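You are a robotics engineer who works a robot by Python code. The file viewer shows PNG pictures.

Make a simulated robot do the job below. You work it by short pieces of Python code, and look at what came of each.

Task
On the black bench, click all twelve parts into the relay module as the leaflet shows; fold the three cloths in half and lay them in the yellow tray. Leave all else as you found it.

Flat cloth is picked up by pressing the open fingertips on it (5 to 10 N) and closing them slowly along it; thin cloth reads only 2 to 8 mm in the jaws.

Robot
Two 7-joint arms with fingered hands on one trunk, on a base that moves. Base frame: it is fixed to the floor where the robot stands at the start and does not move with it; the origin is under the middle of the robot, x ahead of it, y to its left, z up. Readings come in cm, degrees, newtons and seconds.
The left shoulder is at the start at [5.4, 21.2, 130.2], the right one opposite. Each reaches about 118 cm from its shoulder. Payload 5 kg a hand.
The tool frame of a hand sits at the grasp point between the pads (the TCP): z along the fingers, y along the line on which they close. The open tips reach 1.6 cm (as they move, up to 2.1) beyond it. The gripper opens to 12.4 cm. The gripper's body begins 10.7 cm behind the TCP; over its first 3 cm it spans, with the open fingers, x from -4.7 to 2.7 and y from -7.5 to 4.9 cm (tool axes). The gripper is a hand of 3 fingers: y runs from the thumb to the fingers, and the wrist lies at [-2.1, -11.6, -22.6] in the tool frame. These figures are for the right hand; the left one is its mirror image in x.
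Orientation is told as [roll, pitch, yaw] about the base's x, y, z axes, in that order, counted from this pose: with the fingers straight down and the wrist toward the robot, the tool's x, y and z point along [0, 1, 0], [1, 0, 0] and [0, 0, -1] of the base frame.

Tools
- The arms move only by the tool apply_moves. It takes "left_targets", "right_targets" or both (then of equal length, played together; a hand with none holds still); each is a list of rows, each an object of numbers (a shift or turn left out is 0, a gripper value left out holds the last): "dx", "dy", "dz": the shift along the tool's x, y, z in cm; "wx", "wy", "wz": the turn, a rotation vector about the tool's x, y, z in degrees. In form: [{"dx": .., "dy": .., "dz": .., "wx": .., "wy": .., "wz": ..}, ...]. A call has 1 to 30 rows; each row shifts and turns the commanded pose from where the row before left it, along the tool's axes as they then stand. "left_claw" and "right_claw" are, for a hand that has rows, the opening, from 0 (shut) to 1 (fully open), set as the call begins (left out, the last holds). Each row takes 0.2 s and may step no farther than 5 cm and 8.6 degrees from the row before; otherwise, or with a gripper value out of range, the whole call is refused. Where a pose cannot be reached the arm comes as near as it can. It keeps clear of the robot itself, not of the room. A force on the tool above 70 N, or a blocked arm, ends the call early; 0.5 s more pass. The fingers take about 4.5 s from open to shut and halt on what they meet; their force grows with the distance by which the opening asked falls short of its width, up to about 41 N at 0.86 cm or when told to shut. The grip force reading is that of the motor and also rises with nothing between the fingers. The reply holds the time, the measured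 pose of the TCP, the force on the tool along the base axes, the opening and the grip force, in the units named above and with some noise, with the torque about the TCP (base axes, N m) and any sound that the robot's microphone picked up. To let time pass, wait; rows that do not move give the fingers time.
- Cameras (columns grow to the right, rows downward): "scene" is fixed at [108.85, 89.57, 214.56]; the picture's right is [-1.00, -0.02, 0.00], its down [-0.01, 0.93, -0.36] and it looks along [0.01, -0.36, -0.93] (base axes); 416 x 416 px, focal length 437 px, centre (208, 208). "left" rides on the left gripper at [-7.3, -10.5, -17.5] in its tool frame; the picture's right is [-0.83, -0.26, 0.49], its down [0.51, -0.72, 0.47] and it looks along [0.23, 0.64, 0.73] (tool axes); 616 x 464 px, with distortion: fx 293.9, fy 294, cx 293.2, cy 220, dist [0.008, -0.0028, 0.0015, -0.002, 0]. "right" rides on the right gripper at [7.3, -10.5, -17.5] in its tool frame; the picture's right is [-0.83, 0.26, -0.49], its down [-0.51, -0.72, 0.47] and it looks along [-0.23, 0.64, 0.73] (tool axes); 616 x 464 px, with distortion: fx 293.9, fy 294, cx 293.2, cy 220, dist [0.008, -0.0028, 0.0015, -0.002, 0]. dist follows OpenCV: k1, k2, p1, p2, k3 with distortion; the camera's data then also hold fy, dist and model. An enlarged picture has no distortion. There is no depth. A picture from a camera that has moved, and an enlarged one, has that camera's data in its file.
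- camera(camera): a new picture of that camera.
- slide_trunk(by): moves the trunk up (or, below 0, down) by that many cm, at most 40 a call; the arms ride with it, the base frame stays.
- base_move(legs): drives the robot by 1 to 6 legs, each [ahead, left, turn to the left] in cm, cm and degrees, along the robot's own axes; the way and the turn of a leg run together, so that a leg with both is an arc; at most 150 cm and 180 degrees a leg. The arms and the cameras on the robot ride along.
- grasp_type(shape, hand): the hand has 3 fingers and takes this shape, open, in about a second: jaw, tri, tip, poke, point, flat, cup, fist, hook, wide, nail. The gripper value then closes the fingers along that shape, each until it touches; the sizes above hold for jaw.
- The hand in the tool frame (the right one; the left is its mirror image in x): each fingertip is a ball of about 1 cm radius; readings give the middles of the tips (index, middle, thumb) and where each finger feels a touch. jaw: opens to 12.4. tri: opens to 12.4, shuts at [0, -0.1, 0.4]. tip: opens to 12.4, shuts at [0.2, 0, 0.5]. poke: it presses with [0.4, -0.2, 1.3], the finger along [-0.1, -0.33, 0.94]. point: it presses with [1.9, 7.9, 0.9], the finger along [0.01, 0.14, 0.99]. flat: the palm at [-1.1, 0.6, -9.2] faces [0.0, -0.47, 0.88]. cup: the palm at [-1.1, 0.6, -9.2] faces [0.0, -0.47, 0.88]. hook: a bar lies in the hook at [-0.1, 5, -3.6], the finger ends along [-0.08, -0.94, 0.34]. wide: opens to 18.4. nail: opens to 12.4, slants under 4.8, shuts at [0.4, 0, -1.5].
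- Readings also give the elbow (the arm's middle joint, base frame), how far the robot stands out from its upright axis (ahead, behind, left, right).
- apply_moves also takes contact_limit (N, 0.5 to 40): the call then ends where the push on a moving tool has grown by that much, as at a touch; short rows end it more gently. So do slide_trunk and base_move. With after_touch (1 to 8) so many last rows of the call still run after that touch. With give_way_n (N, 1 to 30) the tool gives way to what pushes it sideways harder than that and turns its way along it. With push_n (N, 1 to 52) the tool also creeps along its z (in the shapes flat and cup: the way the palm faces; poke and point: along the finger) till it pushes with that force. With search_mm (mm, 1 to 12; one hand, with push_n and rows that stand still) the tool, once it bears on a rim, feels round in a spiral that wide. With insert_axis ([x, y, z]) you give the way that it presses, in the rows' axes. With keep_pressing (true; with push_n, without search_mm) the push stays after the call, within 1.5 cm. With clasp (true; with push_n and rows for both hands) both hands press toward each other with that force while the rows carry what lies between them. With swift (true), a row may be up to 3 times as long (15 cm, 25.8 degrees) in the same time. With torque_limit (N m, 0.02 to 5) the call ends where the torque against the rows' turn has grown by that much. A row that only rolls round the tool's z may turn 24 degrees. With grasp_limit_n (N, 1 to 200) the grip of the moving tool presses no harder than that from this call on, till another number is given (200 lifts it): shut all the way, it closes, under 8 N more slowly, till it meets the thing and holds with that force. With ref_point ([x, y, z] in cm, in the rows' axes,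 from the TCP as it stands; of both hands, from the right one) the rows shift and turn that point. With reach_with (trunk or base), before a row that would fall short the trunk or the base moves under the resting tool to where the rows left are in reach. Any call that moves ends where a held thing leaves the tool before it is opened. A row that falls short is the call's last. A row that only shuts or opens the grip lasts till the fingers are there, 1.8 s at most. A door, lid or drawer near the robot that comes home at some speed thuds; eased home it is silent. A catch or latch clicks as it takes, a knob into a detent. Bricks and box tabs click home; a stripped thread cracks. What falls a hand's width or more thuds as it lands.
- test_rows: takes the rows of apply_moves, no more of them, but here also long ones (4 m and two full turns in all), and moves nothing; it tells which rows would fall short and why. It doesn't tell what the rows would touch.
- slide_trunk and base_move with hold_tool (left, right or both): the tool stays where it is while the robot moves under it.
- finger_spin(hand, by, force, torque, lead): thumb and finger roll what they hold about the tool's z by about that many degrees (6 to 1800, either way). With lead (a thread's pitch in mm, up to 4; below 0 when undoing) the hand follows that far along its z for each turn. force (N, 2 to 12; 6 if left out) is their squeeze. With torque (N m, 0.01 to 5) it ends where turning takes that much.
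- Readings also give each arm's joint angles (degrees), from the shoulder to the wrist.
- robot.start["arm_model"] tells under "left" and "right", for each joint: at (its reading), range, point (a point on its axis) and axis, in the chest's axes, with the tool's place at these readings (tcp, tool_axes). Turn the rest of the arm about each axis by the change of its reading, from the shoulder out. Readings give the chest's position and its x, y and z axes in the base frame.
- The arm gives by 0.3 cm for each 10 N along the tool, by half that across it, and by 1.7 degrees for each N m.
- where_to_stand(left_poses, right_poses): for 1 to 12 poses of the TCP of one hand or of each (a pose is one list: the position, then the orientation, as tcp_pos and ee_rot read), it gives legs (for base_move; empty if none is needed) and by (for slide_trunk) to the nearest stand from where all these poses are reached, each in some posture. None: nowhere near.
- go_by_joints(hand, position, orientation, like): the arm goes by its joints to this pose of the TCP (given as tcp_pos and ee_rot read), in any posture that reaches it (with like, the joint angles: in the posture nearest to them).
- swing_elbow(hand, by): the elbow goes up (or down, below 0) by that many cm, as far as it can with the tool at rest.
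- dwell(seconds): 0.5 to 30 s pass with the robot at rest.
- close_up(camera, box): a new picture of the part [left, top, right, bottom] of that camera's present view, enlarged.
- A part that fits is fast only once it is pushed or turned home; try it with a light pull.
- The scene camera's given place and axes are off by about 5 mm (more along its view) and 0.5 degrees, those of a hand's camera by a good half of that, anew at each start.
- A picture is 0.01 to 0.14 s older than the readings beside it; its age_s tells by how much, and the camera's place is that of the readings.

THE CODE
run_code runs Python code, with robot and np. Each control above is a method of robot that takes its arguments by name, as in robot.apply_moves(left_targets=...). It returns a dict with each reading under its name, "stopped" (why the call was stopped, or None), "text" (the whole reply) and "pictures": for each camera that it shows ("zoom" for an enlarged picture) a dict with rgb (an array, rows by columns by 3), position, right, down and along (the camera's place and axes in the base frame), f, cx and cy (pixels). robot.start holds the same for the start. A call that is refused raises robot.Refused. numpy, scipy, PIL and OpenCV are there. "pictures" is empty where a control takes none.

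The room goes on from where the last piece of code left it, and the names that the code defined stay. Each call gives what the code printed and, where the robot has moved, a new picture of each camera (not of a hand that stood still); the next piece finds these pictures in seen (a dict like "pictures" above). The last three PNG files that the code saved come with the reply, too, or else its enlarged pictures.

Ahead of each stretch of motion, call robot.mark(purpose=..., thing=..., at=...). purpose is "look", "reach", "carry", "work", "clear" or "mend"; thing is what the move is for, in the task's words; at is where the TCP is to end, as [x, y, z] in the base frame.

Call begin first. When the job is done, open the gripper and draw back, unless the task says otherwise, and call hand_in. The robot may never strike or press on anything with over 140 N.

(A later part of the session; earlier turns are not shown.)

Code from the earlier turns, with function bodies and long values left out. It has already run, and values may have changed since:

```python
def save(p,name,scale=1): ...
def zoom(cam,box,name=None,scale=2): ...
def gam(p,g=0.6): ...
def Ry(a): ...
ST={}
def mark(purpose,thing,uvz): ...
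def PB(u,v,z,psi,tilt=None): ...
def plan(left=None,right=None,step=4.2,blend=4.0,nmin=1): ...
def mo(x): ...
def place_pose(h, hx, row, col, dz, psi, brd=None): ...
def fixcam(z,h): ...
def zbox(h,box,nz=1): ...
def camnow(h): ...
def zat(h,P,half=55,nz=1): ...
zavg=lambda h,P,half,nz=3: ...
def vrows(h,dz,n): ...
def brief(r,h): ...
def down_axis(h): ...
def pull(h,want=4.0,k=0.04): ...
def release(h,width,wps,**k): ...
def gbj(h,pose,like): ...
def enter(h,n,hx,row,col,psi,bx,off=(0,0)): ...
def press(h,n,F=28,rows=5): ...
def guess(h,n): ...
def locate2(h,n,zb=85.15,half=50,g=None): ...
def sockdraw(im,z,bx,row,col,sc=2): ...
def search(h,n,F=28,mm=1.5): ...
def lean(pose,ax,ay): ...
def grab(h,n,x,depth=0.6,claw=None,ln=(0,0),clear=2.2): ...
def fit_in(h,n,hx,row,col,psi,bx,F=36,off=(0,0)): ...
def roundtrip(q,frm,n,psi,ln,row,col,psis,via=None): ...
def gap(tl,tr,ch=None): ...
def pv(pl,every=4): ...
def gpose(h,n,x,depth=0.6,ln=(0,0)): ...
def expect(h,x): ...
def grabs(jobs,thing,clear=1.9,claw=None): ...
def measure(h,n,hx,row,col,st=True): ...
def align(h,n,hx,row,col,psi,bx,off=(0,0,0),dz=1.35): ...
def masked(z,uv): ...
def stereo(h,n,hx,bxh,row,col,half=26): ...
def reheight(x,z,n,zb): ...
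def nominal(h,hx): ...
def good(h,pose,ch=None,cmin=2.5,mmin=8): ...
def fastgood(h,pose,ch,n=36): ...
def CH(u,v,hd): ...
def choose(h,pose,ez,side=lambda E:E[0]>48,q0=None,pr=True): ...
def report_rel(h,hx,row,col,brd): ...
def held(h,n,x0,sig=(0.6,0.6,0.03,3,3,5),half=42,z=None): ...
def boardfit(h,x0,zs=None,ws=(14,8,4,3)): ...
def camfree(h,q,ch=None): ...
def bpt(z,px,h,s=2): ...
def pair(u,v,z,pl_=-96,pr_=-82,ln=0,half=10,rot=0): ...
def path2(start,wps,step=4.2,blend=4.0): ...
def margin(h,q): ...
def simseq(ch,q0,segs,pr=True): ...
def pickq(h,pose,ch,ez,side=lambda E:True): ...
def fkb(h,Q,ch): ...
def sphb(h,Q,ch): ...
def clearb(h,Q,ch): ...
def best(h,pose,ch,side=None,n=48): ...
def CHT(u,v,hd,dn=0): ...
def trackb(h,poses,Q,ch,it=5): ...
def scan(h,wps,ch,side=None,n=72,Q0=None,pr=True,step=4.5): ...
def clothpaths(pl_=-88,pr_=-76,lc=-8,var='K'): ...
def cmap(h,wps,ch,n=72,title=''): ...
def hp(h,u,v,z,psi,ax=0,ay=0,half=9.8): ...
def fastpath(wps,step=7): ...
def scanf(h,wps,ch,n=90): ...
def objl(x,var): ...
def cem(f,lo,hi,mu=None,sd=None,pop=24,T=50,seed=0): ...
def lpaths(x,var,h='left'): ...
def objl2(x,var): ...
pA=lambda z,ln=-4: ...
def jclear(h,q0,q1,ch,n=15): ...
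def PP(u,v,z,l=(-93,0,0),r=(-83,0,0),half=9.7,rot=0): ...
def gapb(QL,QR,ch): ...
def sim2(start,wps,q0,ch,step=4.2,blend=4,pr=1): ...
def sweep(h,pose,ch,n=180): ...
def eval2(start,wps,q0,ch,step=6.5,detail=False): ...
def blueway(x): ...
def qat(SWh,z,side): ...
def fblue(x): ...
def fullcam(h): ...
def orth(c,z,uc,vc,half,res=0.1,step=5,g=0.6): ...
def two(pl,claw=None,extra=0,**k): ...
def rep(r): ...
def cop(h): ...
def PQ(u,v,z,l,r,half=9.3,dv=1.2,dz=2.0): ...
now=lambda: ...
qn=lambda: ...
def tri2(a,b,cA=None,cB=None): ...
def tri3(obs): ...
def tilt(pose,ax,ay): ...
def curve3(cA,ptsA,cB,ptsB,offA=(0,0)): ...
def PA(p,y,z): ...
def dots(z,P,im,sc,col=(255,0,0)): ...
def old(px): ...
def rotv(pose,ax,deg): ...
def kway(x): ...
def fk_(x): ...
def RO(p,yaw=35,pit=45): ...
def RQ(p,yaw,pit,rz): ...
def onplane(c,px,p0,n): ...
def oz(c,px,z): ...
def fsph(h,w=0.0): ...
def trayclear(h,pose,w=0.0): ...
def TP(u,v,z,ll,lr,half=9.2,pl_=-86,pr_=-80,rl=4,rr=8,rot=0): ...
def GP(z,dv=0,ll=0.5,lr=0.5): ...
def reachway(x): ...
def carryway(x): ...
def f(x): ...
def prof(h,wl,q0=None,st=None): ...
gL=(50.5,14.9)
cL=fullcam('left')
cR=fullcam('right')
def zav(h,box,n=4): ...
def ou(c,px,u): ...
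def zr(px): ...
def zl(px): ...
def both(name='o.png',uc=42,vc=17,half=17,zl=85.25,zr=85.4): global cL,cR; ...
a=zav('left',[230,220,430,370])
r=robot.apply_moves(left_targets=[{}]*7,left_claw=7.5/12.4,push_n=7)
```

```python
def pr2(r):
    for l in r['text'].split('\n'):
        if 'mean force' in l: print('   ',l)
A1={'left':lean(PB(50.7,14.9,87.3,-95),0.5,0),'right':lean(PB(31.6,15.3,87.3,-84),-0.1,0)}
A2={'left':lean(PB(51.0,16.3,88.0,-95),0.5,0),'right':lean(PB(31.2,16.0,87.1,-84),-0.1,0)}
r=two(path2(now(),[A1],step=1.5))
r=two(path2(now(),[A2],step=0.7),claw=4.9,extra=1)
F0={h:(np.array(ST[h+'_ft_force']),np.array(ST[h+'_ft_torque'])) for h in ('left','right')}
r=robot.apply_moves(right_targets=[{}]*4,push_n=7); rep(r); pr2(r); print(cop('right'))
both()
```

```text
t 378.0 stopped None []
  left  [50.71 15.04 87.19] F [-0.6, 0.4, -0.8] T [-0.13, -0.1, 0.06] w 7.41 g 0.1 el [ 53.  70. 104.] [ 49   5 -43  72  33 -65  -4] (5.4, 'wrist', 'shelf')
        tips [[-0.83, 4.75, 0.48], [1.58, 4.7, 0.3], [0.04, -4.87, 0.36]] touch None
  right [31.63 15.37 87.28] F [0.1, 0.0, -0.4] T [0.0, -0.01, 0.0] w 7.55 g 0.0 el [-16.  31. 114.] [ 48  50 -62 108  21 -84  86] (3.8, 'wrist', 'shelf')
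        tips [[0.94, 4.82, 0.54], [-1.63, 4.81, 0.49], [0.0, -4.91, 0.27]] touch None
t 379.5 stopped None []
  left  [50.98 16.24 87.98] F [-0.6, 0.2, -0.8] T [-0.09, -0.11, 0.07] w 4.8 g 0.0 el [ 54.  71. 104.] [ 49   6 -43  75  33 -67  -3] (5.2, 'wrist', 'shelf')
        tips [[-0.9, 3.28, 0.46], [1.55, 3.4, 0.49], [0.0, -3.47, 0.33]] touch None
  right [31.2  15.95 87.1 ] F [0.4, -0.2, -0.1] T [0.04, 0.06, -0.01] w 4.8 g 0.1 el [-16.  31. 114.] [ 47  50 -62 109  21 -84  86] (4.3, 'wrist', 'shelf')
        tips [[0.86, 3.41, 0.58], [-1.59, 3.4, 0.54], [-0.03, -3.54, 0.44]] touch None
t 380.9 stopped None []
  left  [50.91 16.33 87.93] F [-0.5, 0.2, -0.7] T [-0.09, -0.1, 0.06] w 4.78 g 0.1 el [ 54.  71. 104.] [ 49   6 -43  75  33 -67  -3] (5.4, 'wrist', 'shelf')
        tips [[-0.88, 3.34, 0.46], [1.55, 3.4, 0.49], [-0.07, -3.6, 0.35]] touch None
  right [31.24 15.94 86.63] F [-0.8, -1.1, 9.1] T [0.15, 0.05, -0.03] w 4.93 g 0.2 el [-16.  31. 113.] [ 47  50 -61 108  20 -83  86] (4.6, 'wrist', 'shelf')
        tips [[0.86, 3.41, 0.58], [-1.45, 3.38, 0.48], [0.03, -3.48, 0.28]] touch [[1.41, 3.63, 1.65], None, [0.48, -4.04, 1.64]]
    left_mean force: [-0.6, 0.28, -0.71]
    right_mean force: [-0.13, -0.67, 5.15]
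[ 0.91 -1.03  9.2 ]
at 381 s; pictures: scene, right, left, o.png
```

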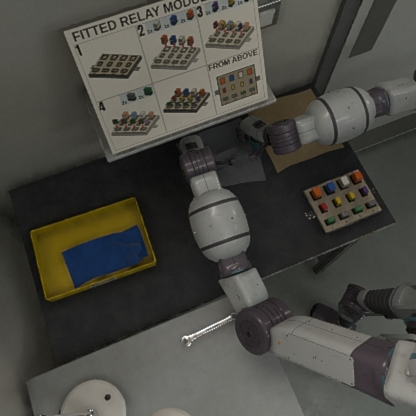

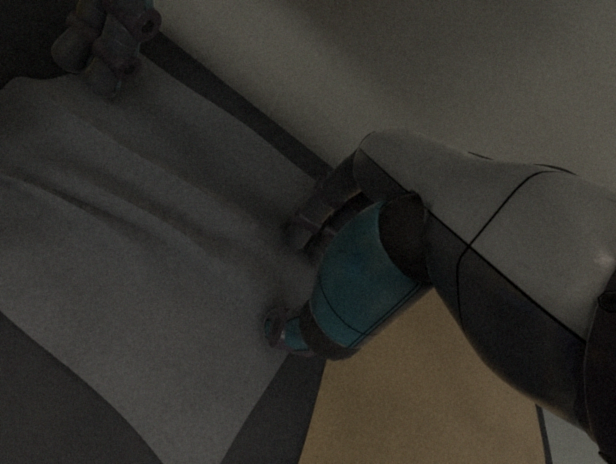

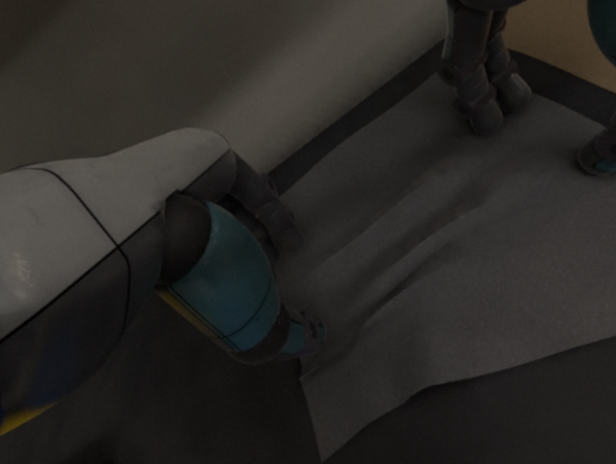

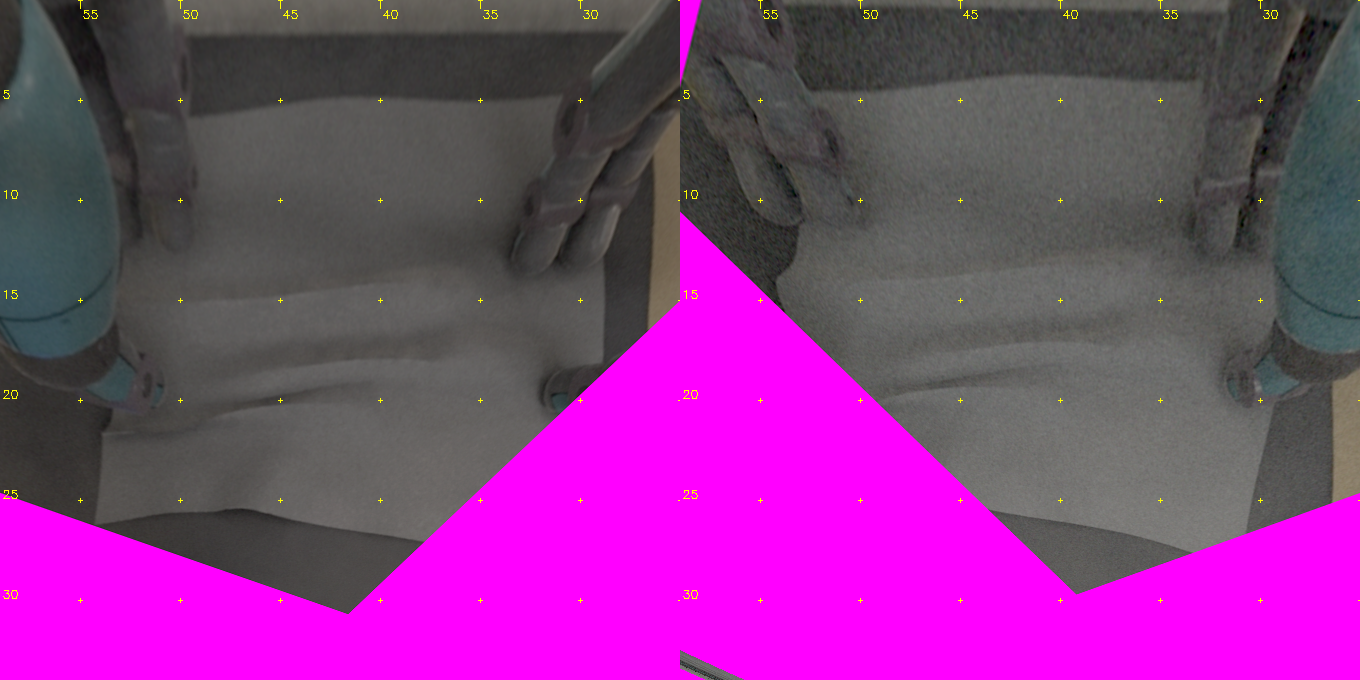

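```python
r=robot.apply_moves(right_targets=[{'wx':0.15}]+[{}]*4,right_claw=2.0/12.4,push_n=7); rep(r); pr2(r); print(cop('right'))
both()
a=zav('left',[436,70,616,205]); save(gam(np.clip(a*2.0,0,255),0.7),'l.png',2)
a=zav('right',[200,200,380,335]); save(gam(np.clip(a*2.2,0,255),0.7),'r.png',2)
```

```text
t 382.4 stopped None []
  left  [50.97 16.26 88.07] F [-0.6, 0.4, -0.7] T [-0.12, -0.09, 0.06] w 4.78 g 0.1 el [ 54.  71. 104.] [ 49   6 -43  75  33 -67  -3] (5.2, 'wrist', 'shelf')
        tips [[-0.88, 3.34, 0.46], [1.55, 3.4, 0.49], [-0.07, -3.6, 0.35]] touch None
  right [31.23 15.93 86.53] F [0.1, -0.3, 1.4] T [0.0, -0.02, -0.01] w 1.39 g 6.9 el [-16.  31. 113.] [ 47  50 -62 108  20 -83  86] (4.8, 'wrist', 'shelf')
        tips [[0.76, 1.05, 0.22], [-1.53, 1.32, 0.31], [0.09, -0.91, -0.03]] touch None
    left_mean force: [-0.5, 0.31, -0.72]
    right_mean force: [-0.79, 1.41, 5.01]
[3.67 4.97 1.5 ]
at 383 s; pictures: scene, right, o.png, l.png, r.png
```

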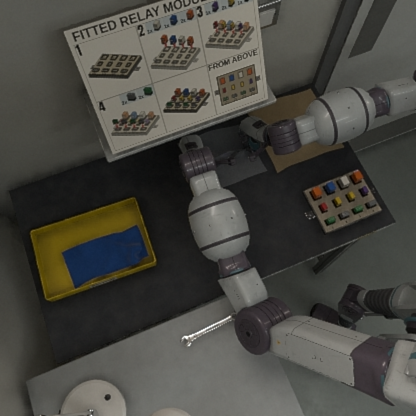

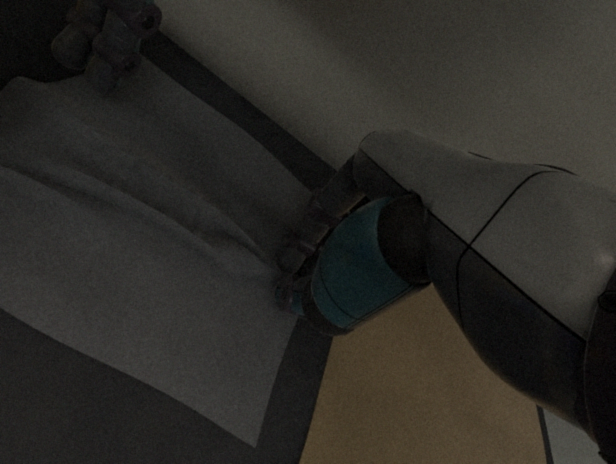

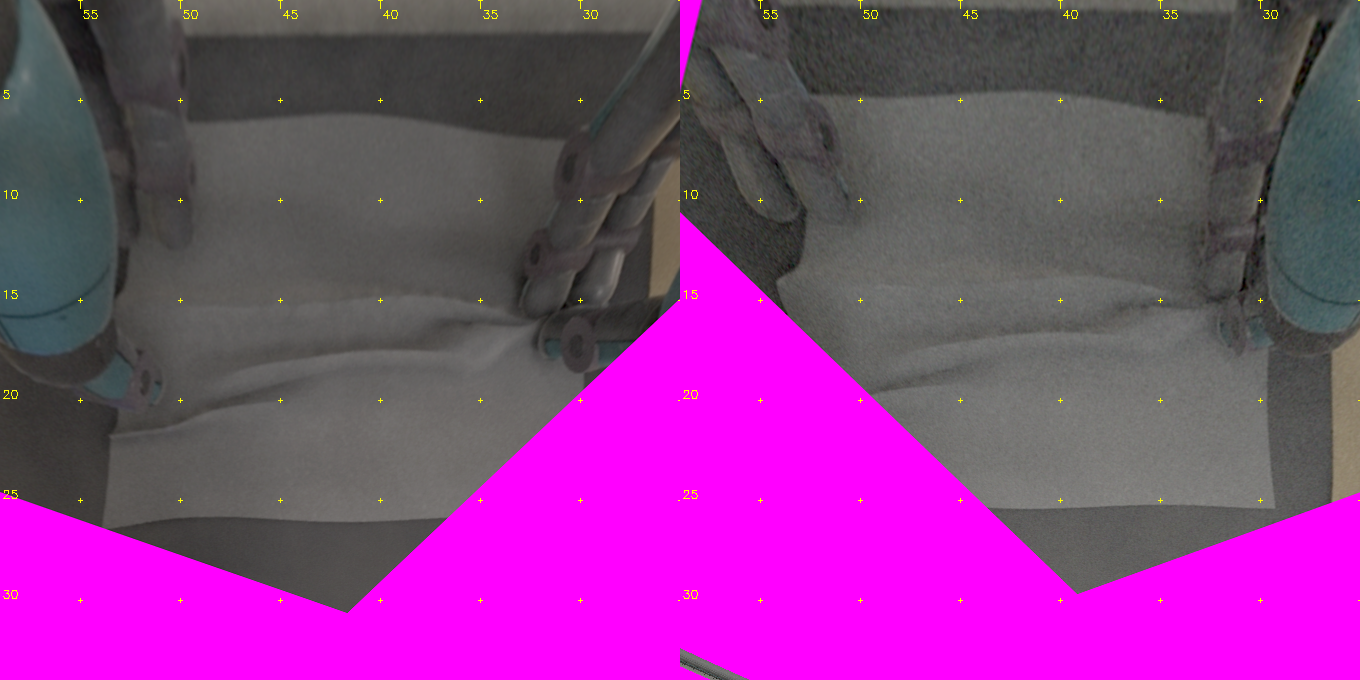

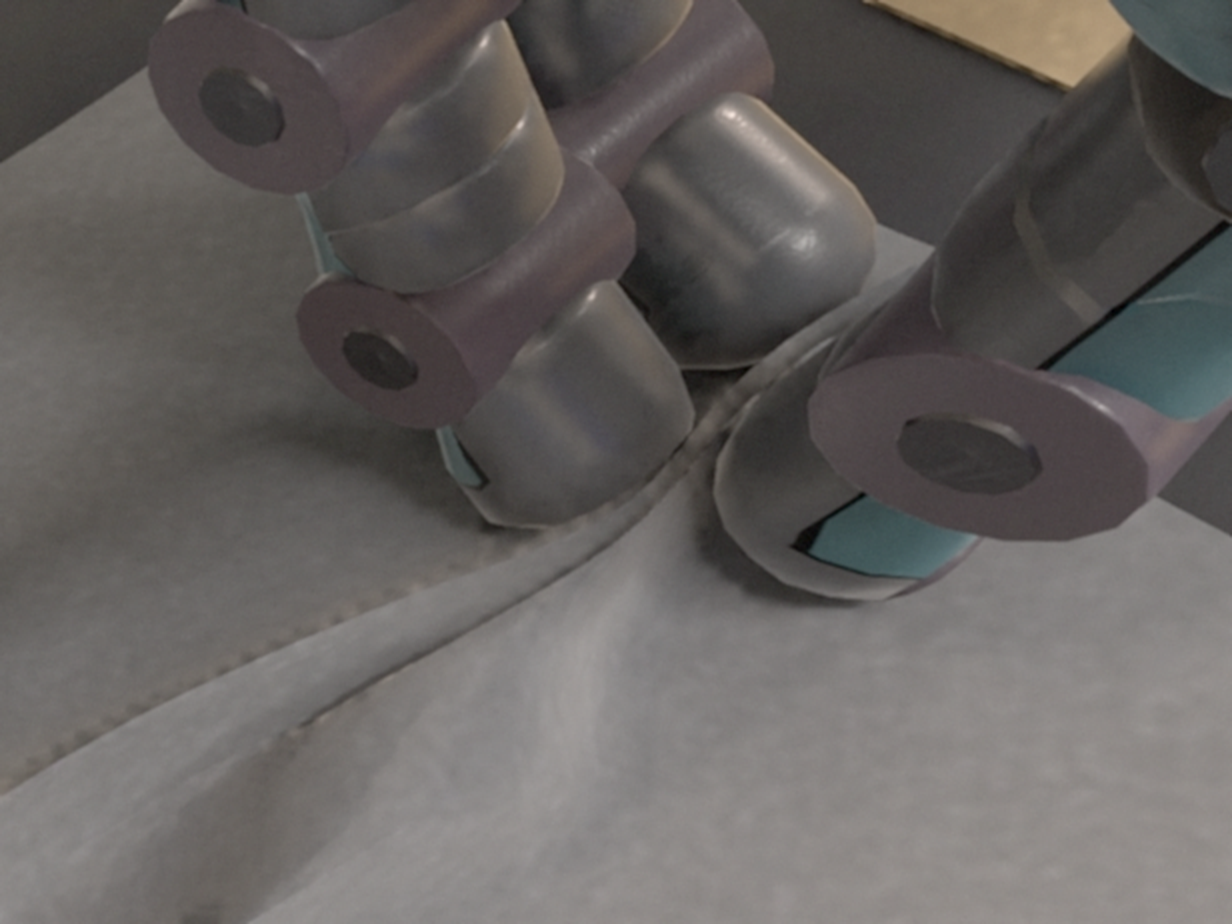

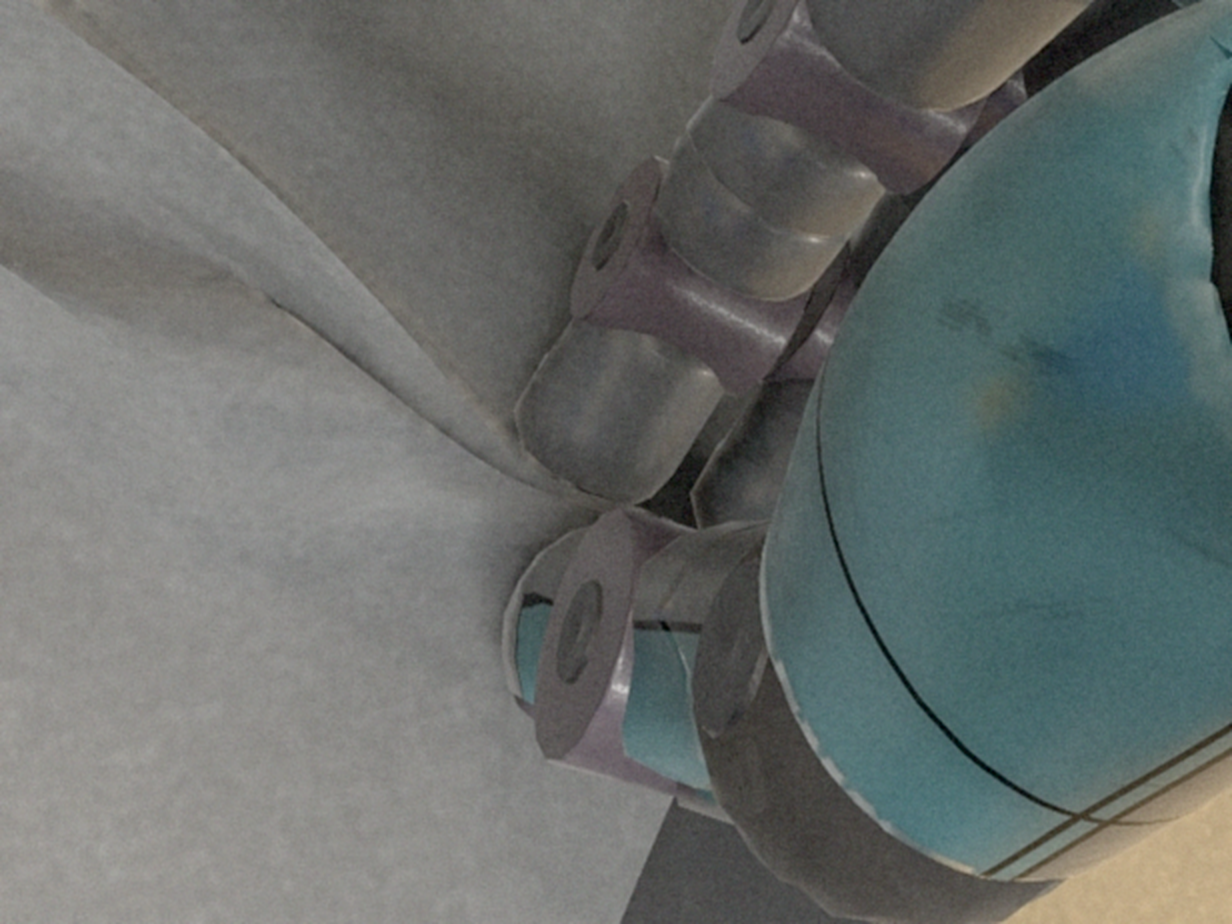

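```python
r=robot.apply_moves(right_targets=[{}]*3,right_claw=0,push_n=5,grasp_limit_n=13); rep(r); pr2(r)
r=robot.apply_moves(right_targets=[{'dz':-0.5},{'dz':-0.7},{'dz':-0.8},{}]); rep(r)
both()
a=zav('left',[436,50,616,185]); save(gam(np.clip(a*2.0,0,255),0.7),'l.png',2)
a=zav('right',[200,200,380,335]); save(gam(np.clip(a*2.2,0,255),0.7),'r.png',2)
```

```text
t 384.1 stopped None []
  left  [50.96 16.24 87.95] F [-0.6, 0.4, -0.7] T [-0.12, -0.11, 0.06] w 4.78 g 0.0 el [ 54.  71. 104.] [ 49   6 -43  75  33 -67  -3] (5.3, 'wrist', 'shelf')
        tips [[-0.88, 3.34, 0.46], [1.55, 3.4, 0.49], [-0.07, -3.6, 0.35]] touch None
  right [31.21 15.89 86.54] F [0.0, -2.3, 4.2] T [-0.02, -0.07, -0.02] w 0.67 g 12.6 el [-16.  31. 113.] [ 46  50 -61 108  20 -83  86] (4.8, 'wrist', 'shelf')
        tips [[0.95, 0.9, 0.35], [-1.52, 0.88, 0.3], [0.15, -1.19, 0.17]] touch [None, None, [0.51, -1.47, 1.49]]
    left_mean force: [-0.6, 0.41, -0.76]
    right_mean force: [-0.18, -1.82, 4.85]
t 385.3 stopped None []
  left  [50.99 16.22 87.97] F [-0.7, 0.3, -0.8] T [-0.11, -0.12, 0.07] w 4.78 g 0.0 el [ 54.  71. 104.] [ 49   6 -43  75  33 -67  -3] (5.2, 'wrist', 'shelf')
        tips [[-0.88, 3.34, 0.46], [1.55, 3.4, 0.49], [-0.07, -3.6, 0.35]] touch None
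  right [31.19 15.97 88.31] F [0.4, -0.1, -0.1] T [0.01, 0.03, -0.02] w 0.66 g 13.1 el [-16.  31. 114.] [ 47  50 -61 110  22 -85  85] (3.3, 'wrist', 'shelf')
        tips [[0.95, 0.9, 0.35], [-1.52, 0.88, 0.3], [0.15, -1.19, 0.17]] touch None
at 385 s; pictures: scene, right, o.png, l.png, r.png
```

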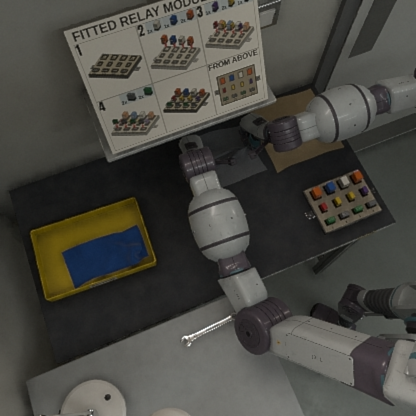

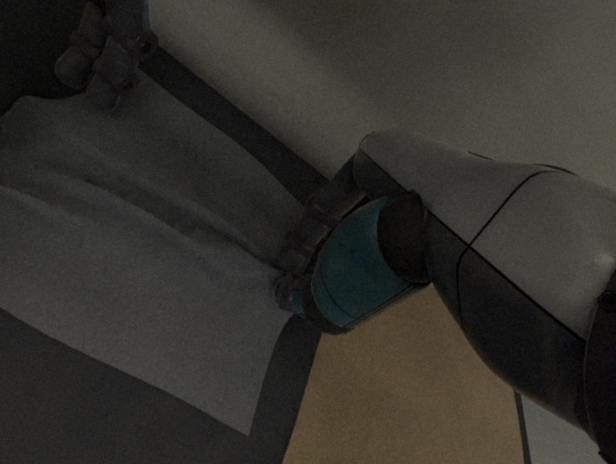

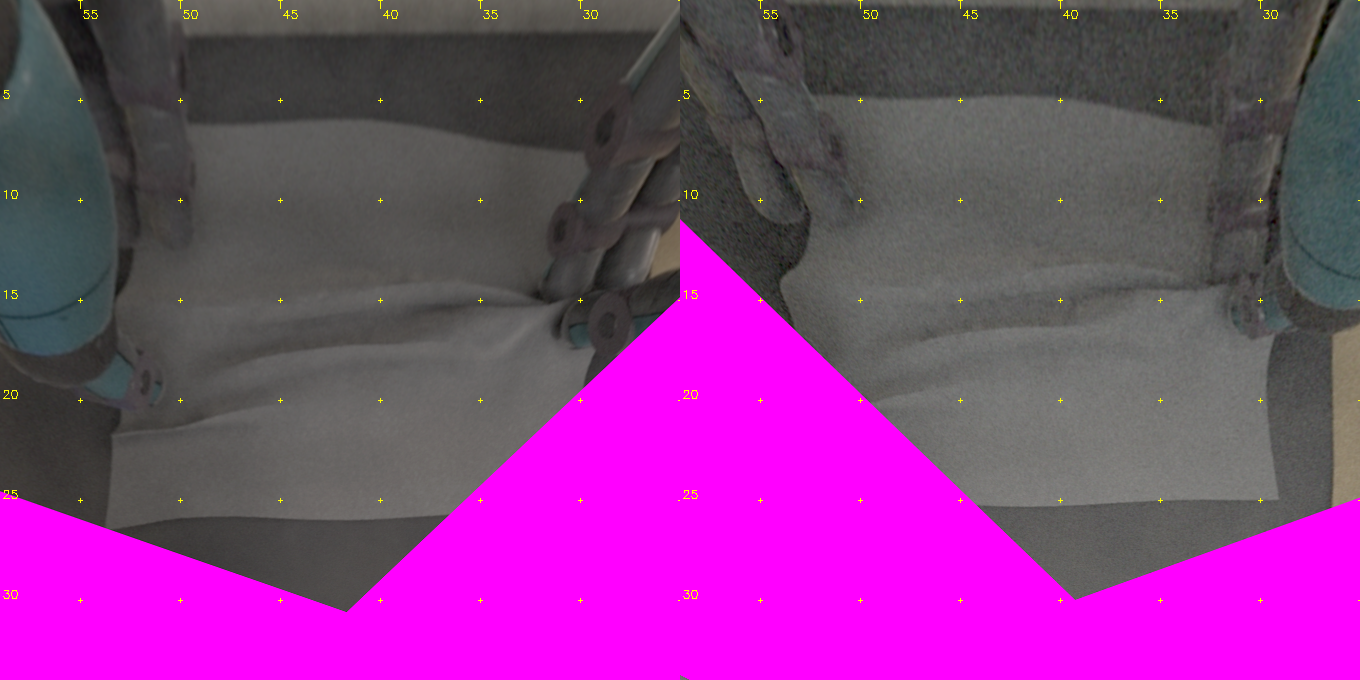

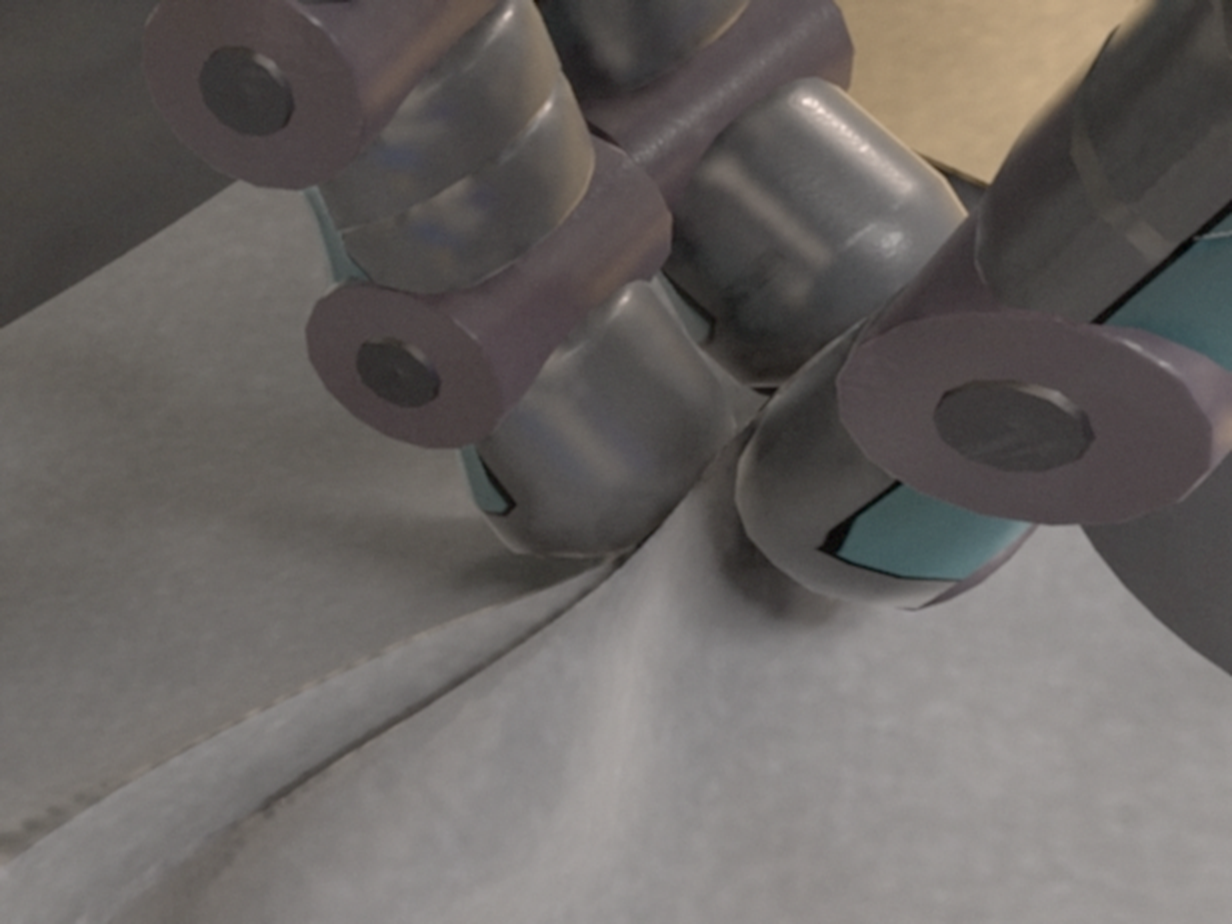

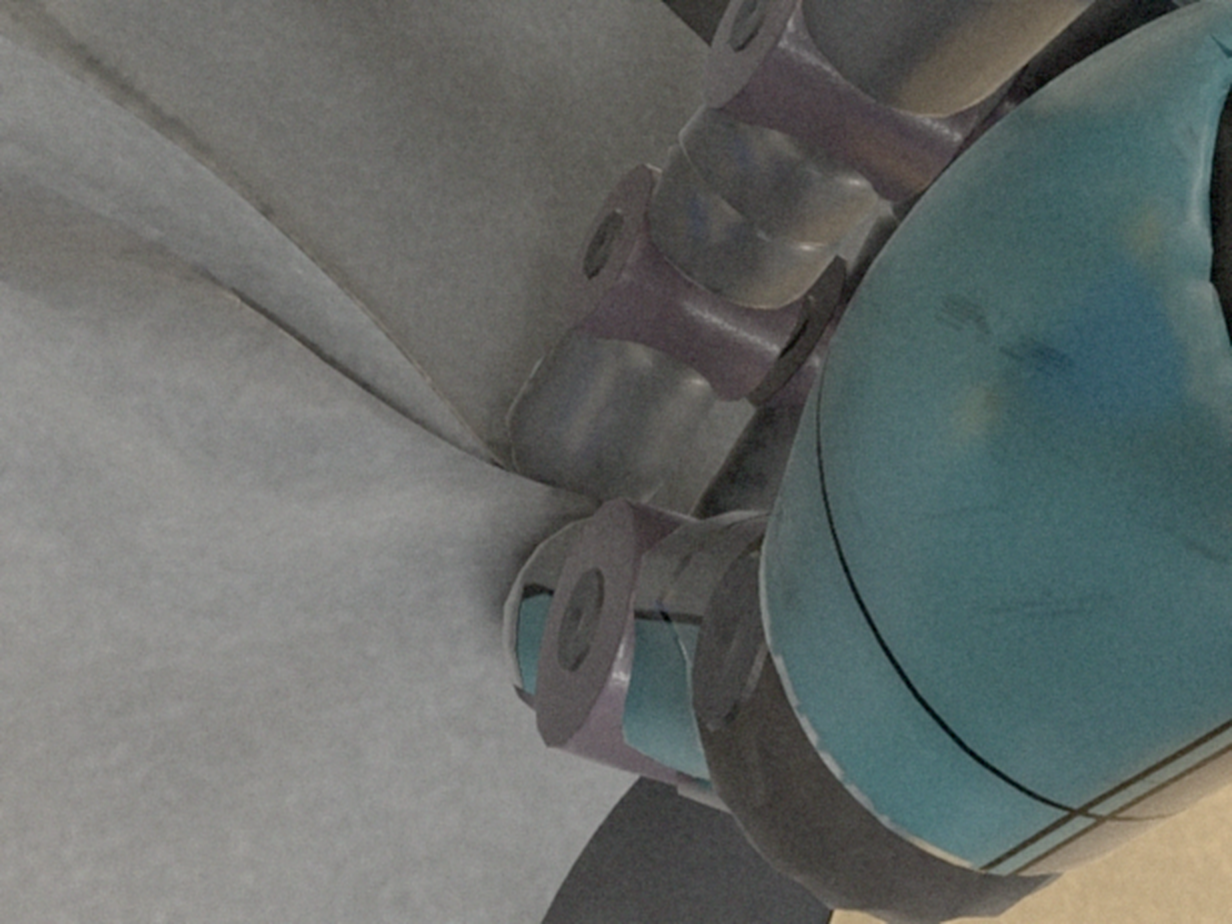

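```python
a=zav('left',[250,300,470,464]); save(gam(np.clip(a*2.2,0,255),1.0),'l.png',2)
a=zav('right',[0,50,220,215]); save(gam(np.clip(a*2.8,0,255),1.0),'r.png',2)
z=zoom('scene',[190,130,280,210]); save(orth(z,85.2,44,17,15,res=0.04,g=0.45),'o.png')
```

```text
at 385 s; pictures: l.png, r.png, o.png
```

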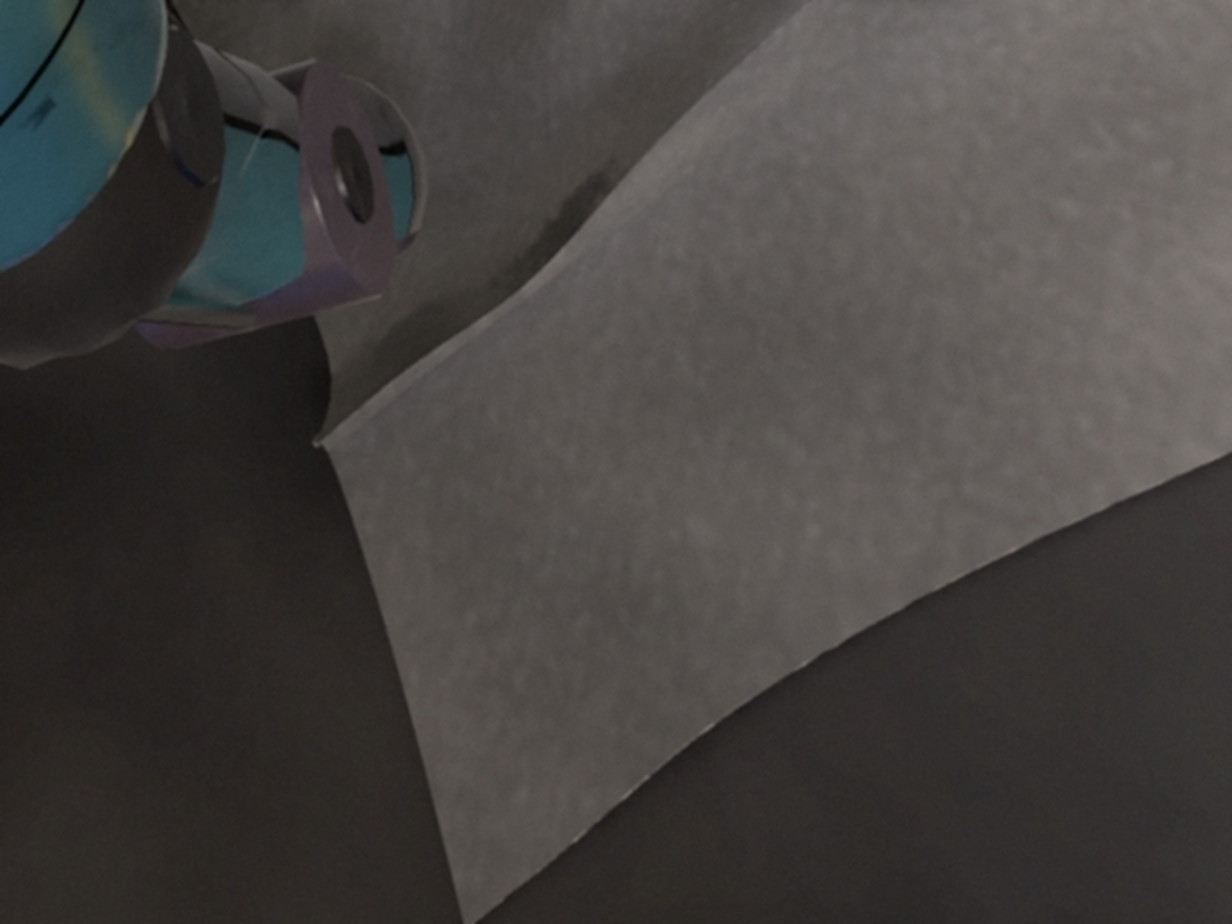

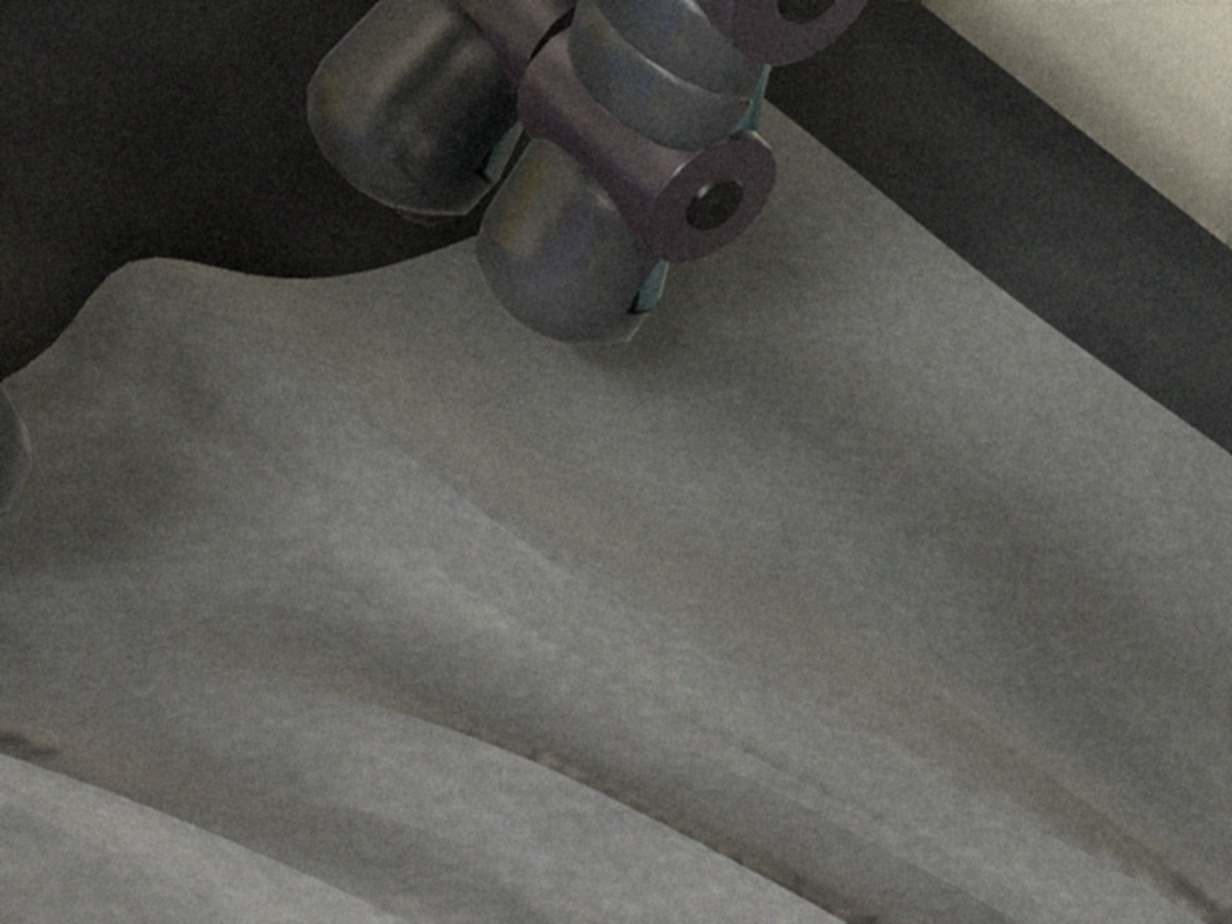

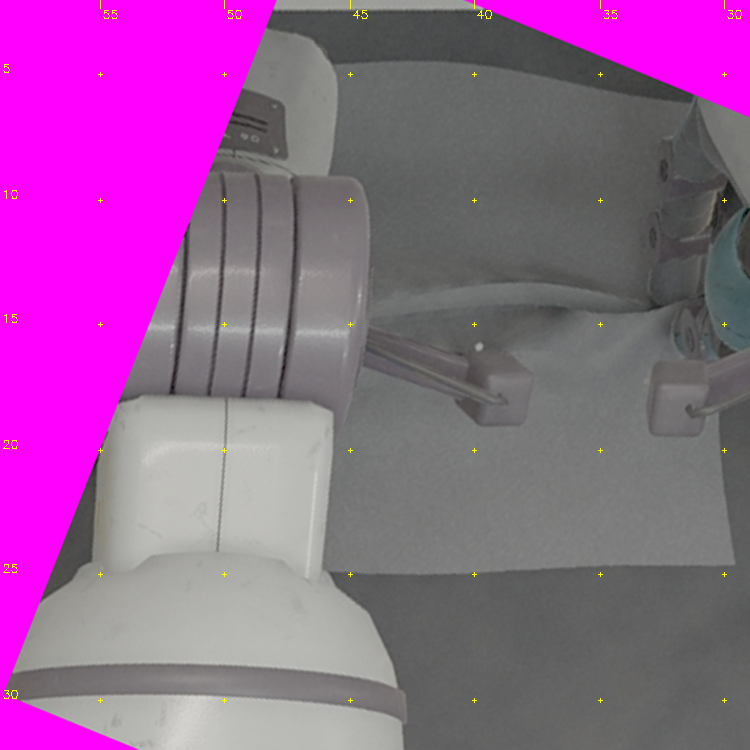

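```python
pl=plan(left=[lean(PB(50.7,16.9,86.9,-95),0.5,0)],step=0.8)
mark('work','grey cloth',(50.7,16.9,86.3))
r=two(pl)
F0={h:(np.array(ST[h+'_ft_force']),np.array(ST[h+'_ft_torque'])) for h in ('left','right')}
r=robot.apply_moves(left_targets=[{}]*4,push_n=7); rep(r); pr2(r); c=cop('left'); print(c)
```

```text
t 386.2 stopped None []
  left  [50.68 16.96 86.9 ] F [-0.5, 0.5, -0.8] T [-0.12, -0.09, 0.07] w 4.78 g 0.0 el [ 54.  72. 103.] [ 48   6 -43  76  33 -66  -3] (5.6, 'elbow', 'counter')
        tips [[-0.88, 3.34, 0.46], [1.55, 3.4, 0.49], [-0.07, -3.6, 0.35]] touch None
  right [31.19 15.95 88.34] F [0.2, -0.2, 0.0] T [0.03, 0.0, 0.01] w 0.66 g 13.4 el [-16.  31. 114.] [ 47  50 -61 110  22 -85  85] (3.2, 'wrist', 'shelf')
        tips [[0.95, 0.9, 0.35], [-1.52, 0.88, 0.3], [0.15, -1.19, 0.17]] touch None
t 387.2 stopped None []
  left  [50.74 16.89 86.34] F [-0.2, -0.4, 8.1] T [-0.04, -0.1, 0.07] w 4.82 g 0.0 el [ 53.  72. 103.] [ 47   6 -43  75  33 -65  -3] (5.5, 'elbow', 'counter')
        tips [[-0.88, 3.34, 0.46], [1.55, 3.4, 0.49], [-0.07, -3.6, 0.35]] touch [[-1.4, 3.41, 1.56], None, None]
  right [31.18 16.03 88.34] F [0.2, 0.0, -0.2] T [0.0, -0.01, -0.01] w 0.66 g 13.3 el [-16.  31. 114.] [ 47  50 -61 110  22 -85  85] (3.3, 'wrist', 'shelf')
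        tips [[0.95, 0.9, 0.35], [-1.52, 0.88, 0.3], [0.15, -1.19, 0.17]] touch None
    left_mean force: [-0.57, 0.36, 1.52]
    right_mean force: [0.29, -0.18, -0.17]
[ 0.38 -0.96  8.91]
at 387 s; pictures: scene, left
```

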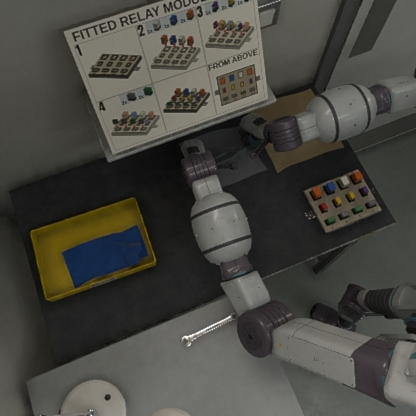

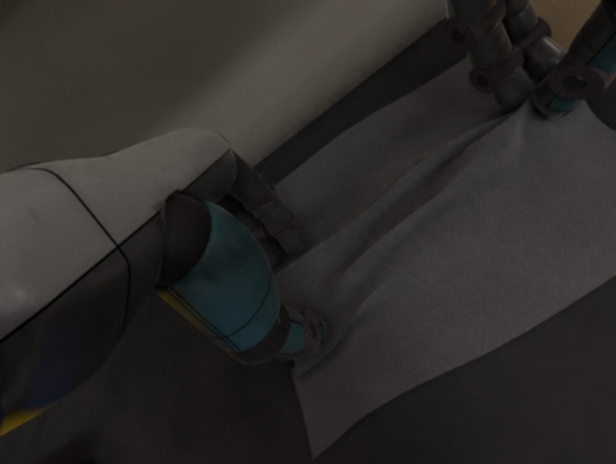

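```python
r=robot.apply_moves(left_targets=[{'wx':0.15}]+[{}]*4,left_claw=2.0/12.4,push_n=7); rep(r); pr2(r); print(cop('left'))
both()
a=zav('right',[0,60,180,195]); save(gam(np.clip(a*2.2,0,255),0.7),'r.png',2)
a=zav('left',[230,200,410,335]); save(gam(np.clip(a*2.0,0,255),0.7),'l.png',2)
```

```text
t 388.8 stopped None []
  left  [50.72 16.96 86.12] F [-0.5, 0.3, 0.0] T [-0.1, -0.07, 0.05] w 1.55 g 16.2 el [ 54.  72. 103.] [ 47   6 -43  75  33 -65  -4] (5.4, 'elbow', 'counter')
        tips [[-0.91, 1.19, 0.32], [1.56, 0.89, 0.11], [-0.35, -0.59, -0.04]] touch None
  right [31.22 15.96 88.38] F [0.1, 0.0, -0.3] T [0.01, -0.02, 0.0] w 0.66 g 13.0 el [-16.  31. 114.] [ 47  50 -61 110  22 -85  85] (3.2, 'wrist', 'shelf')
        tips [[0.95, 0.9, 0.35], [-1.52, 0.88, 0.3], [0.15, -1.19, 0.17]] touch None
    left_mean force: [0.1, -1.1, 3.8]
    right_mean force: [0.17, -0.2, -0.11]
[-1.48 -3.47  0.8 ]
at 389 s; pictures: scene, left, o.png, r.png, l.png
```

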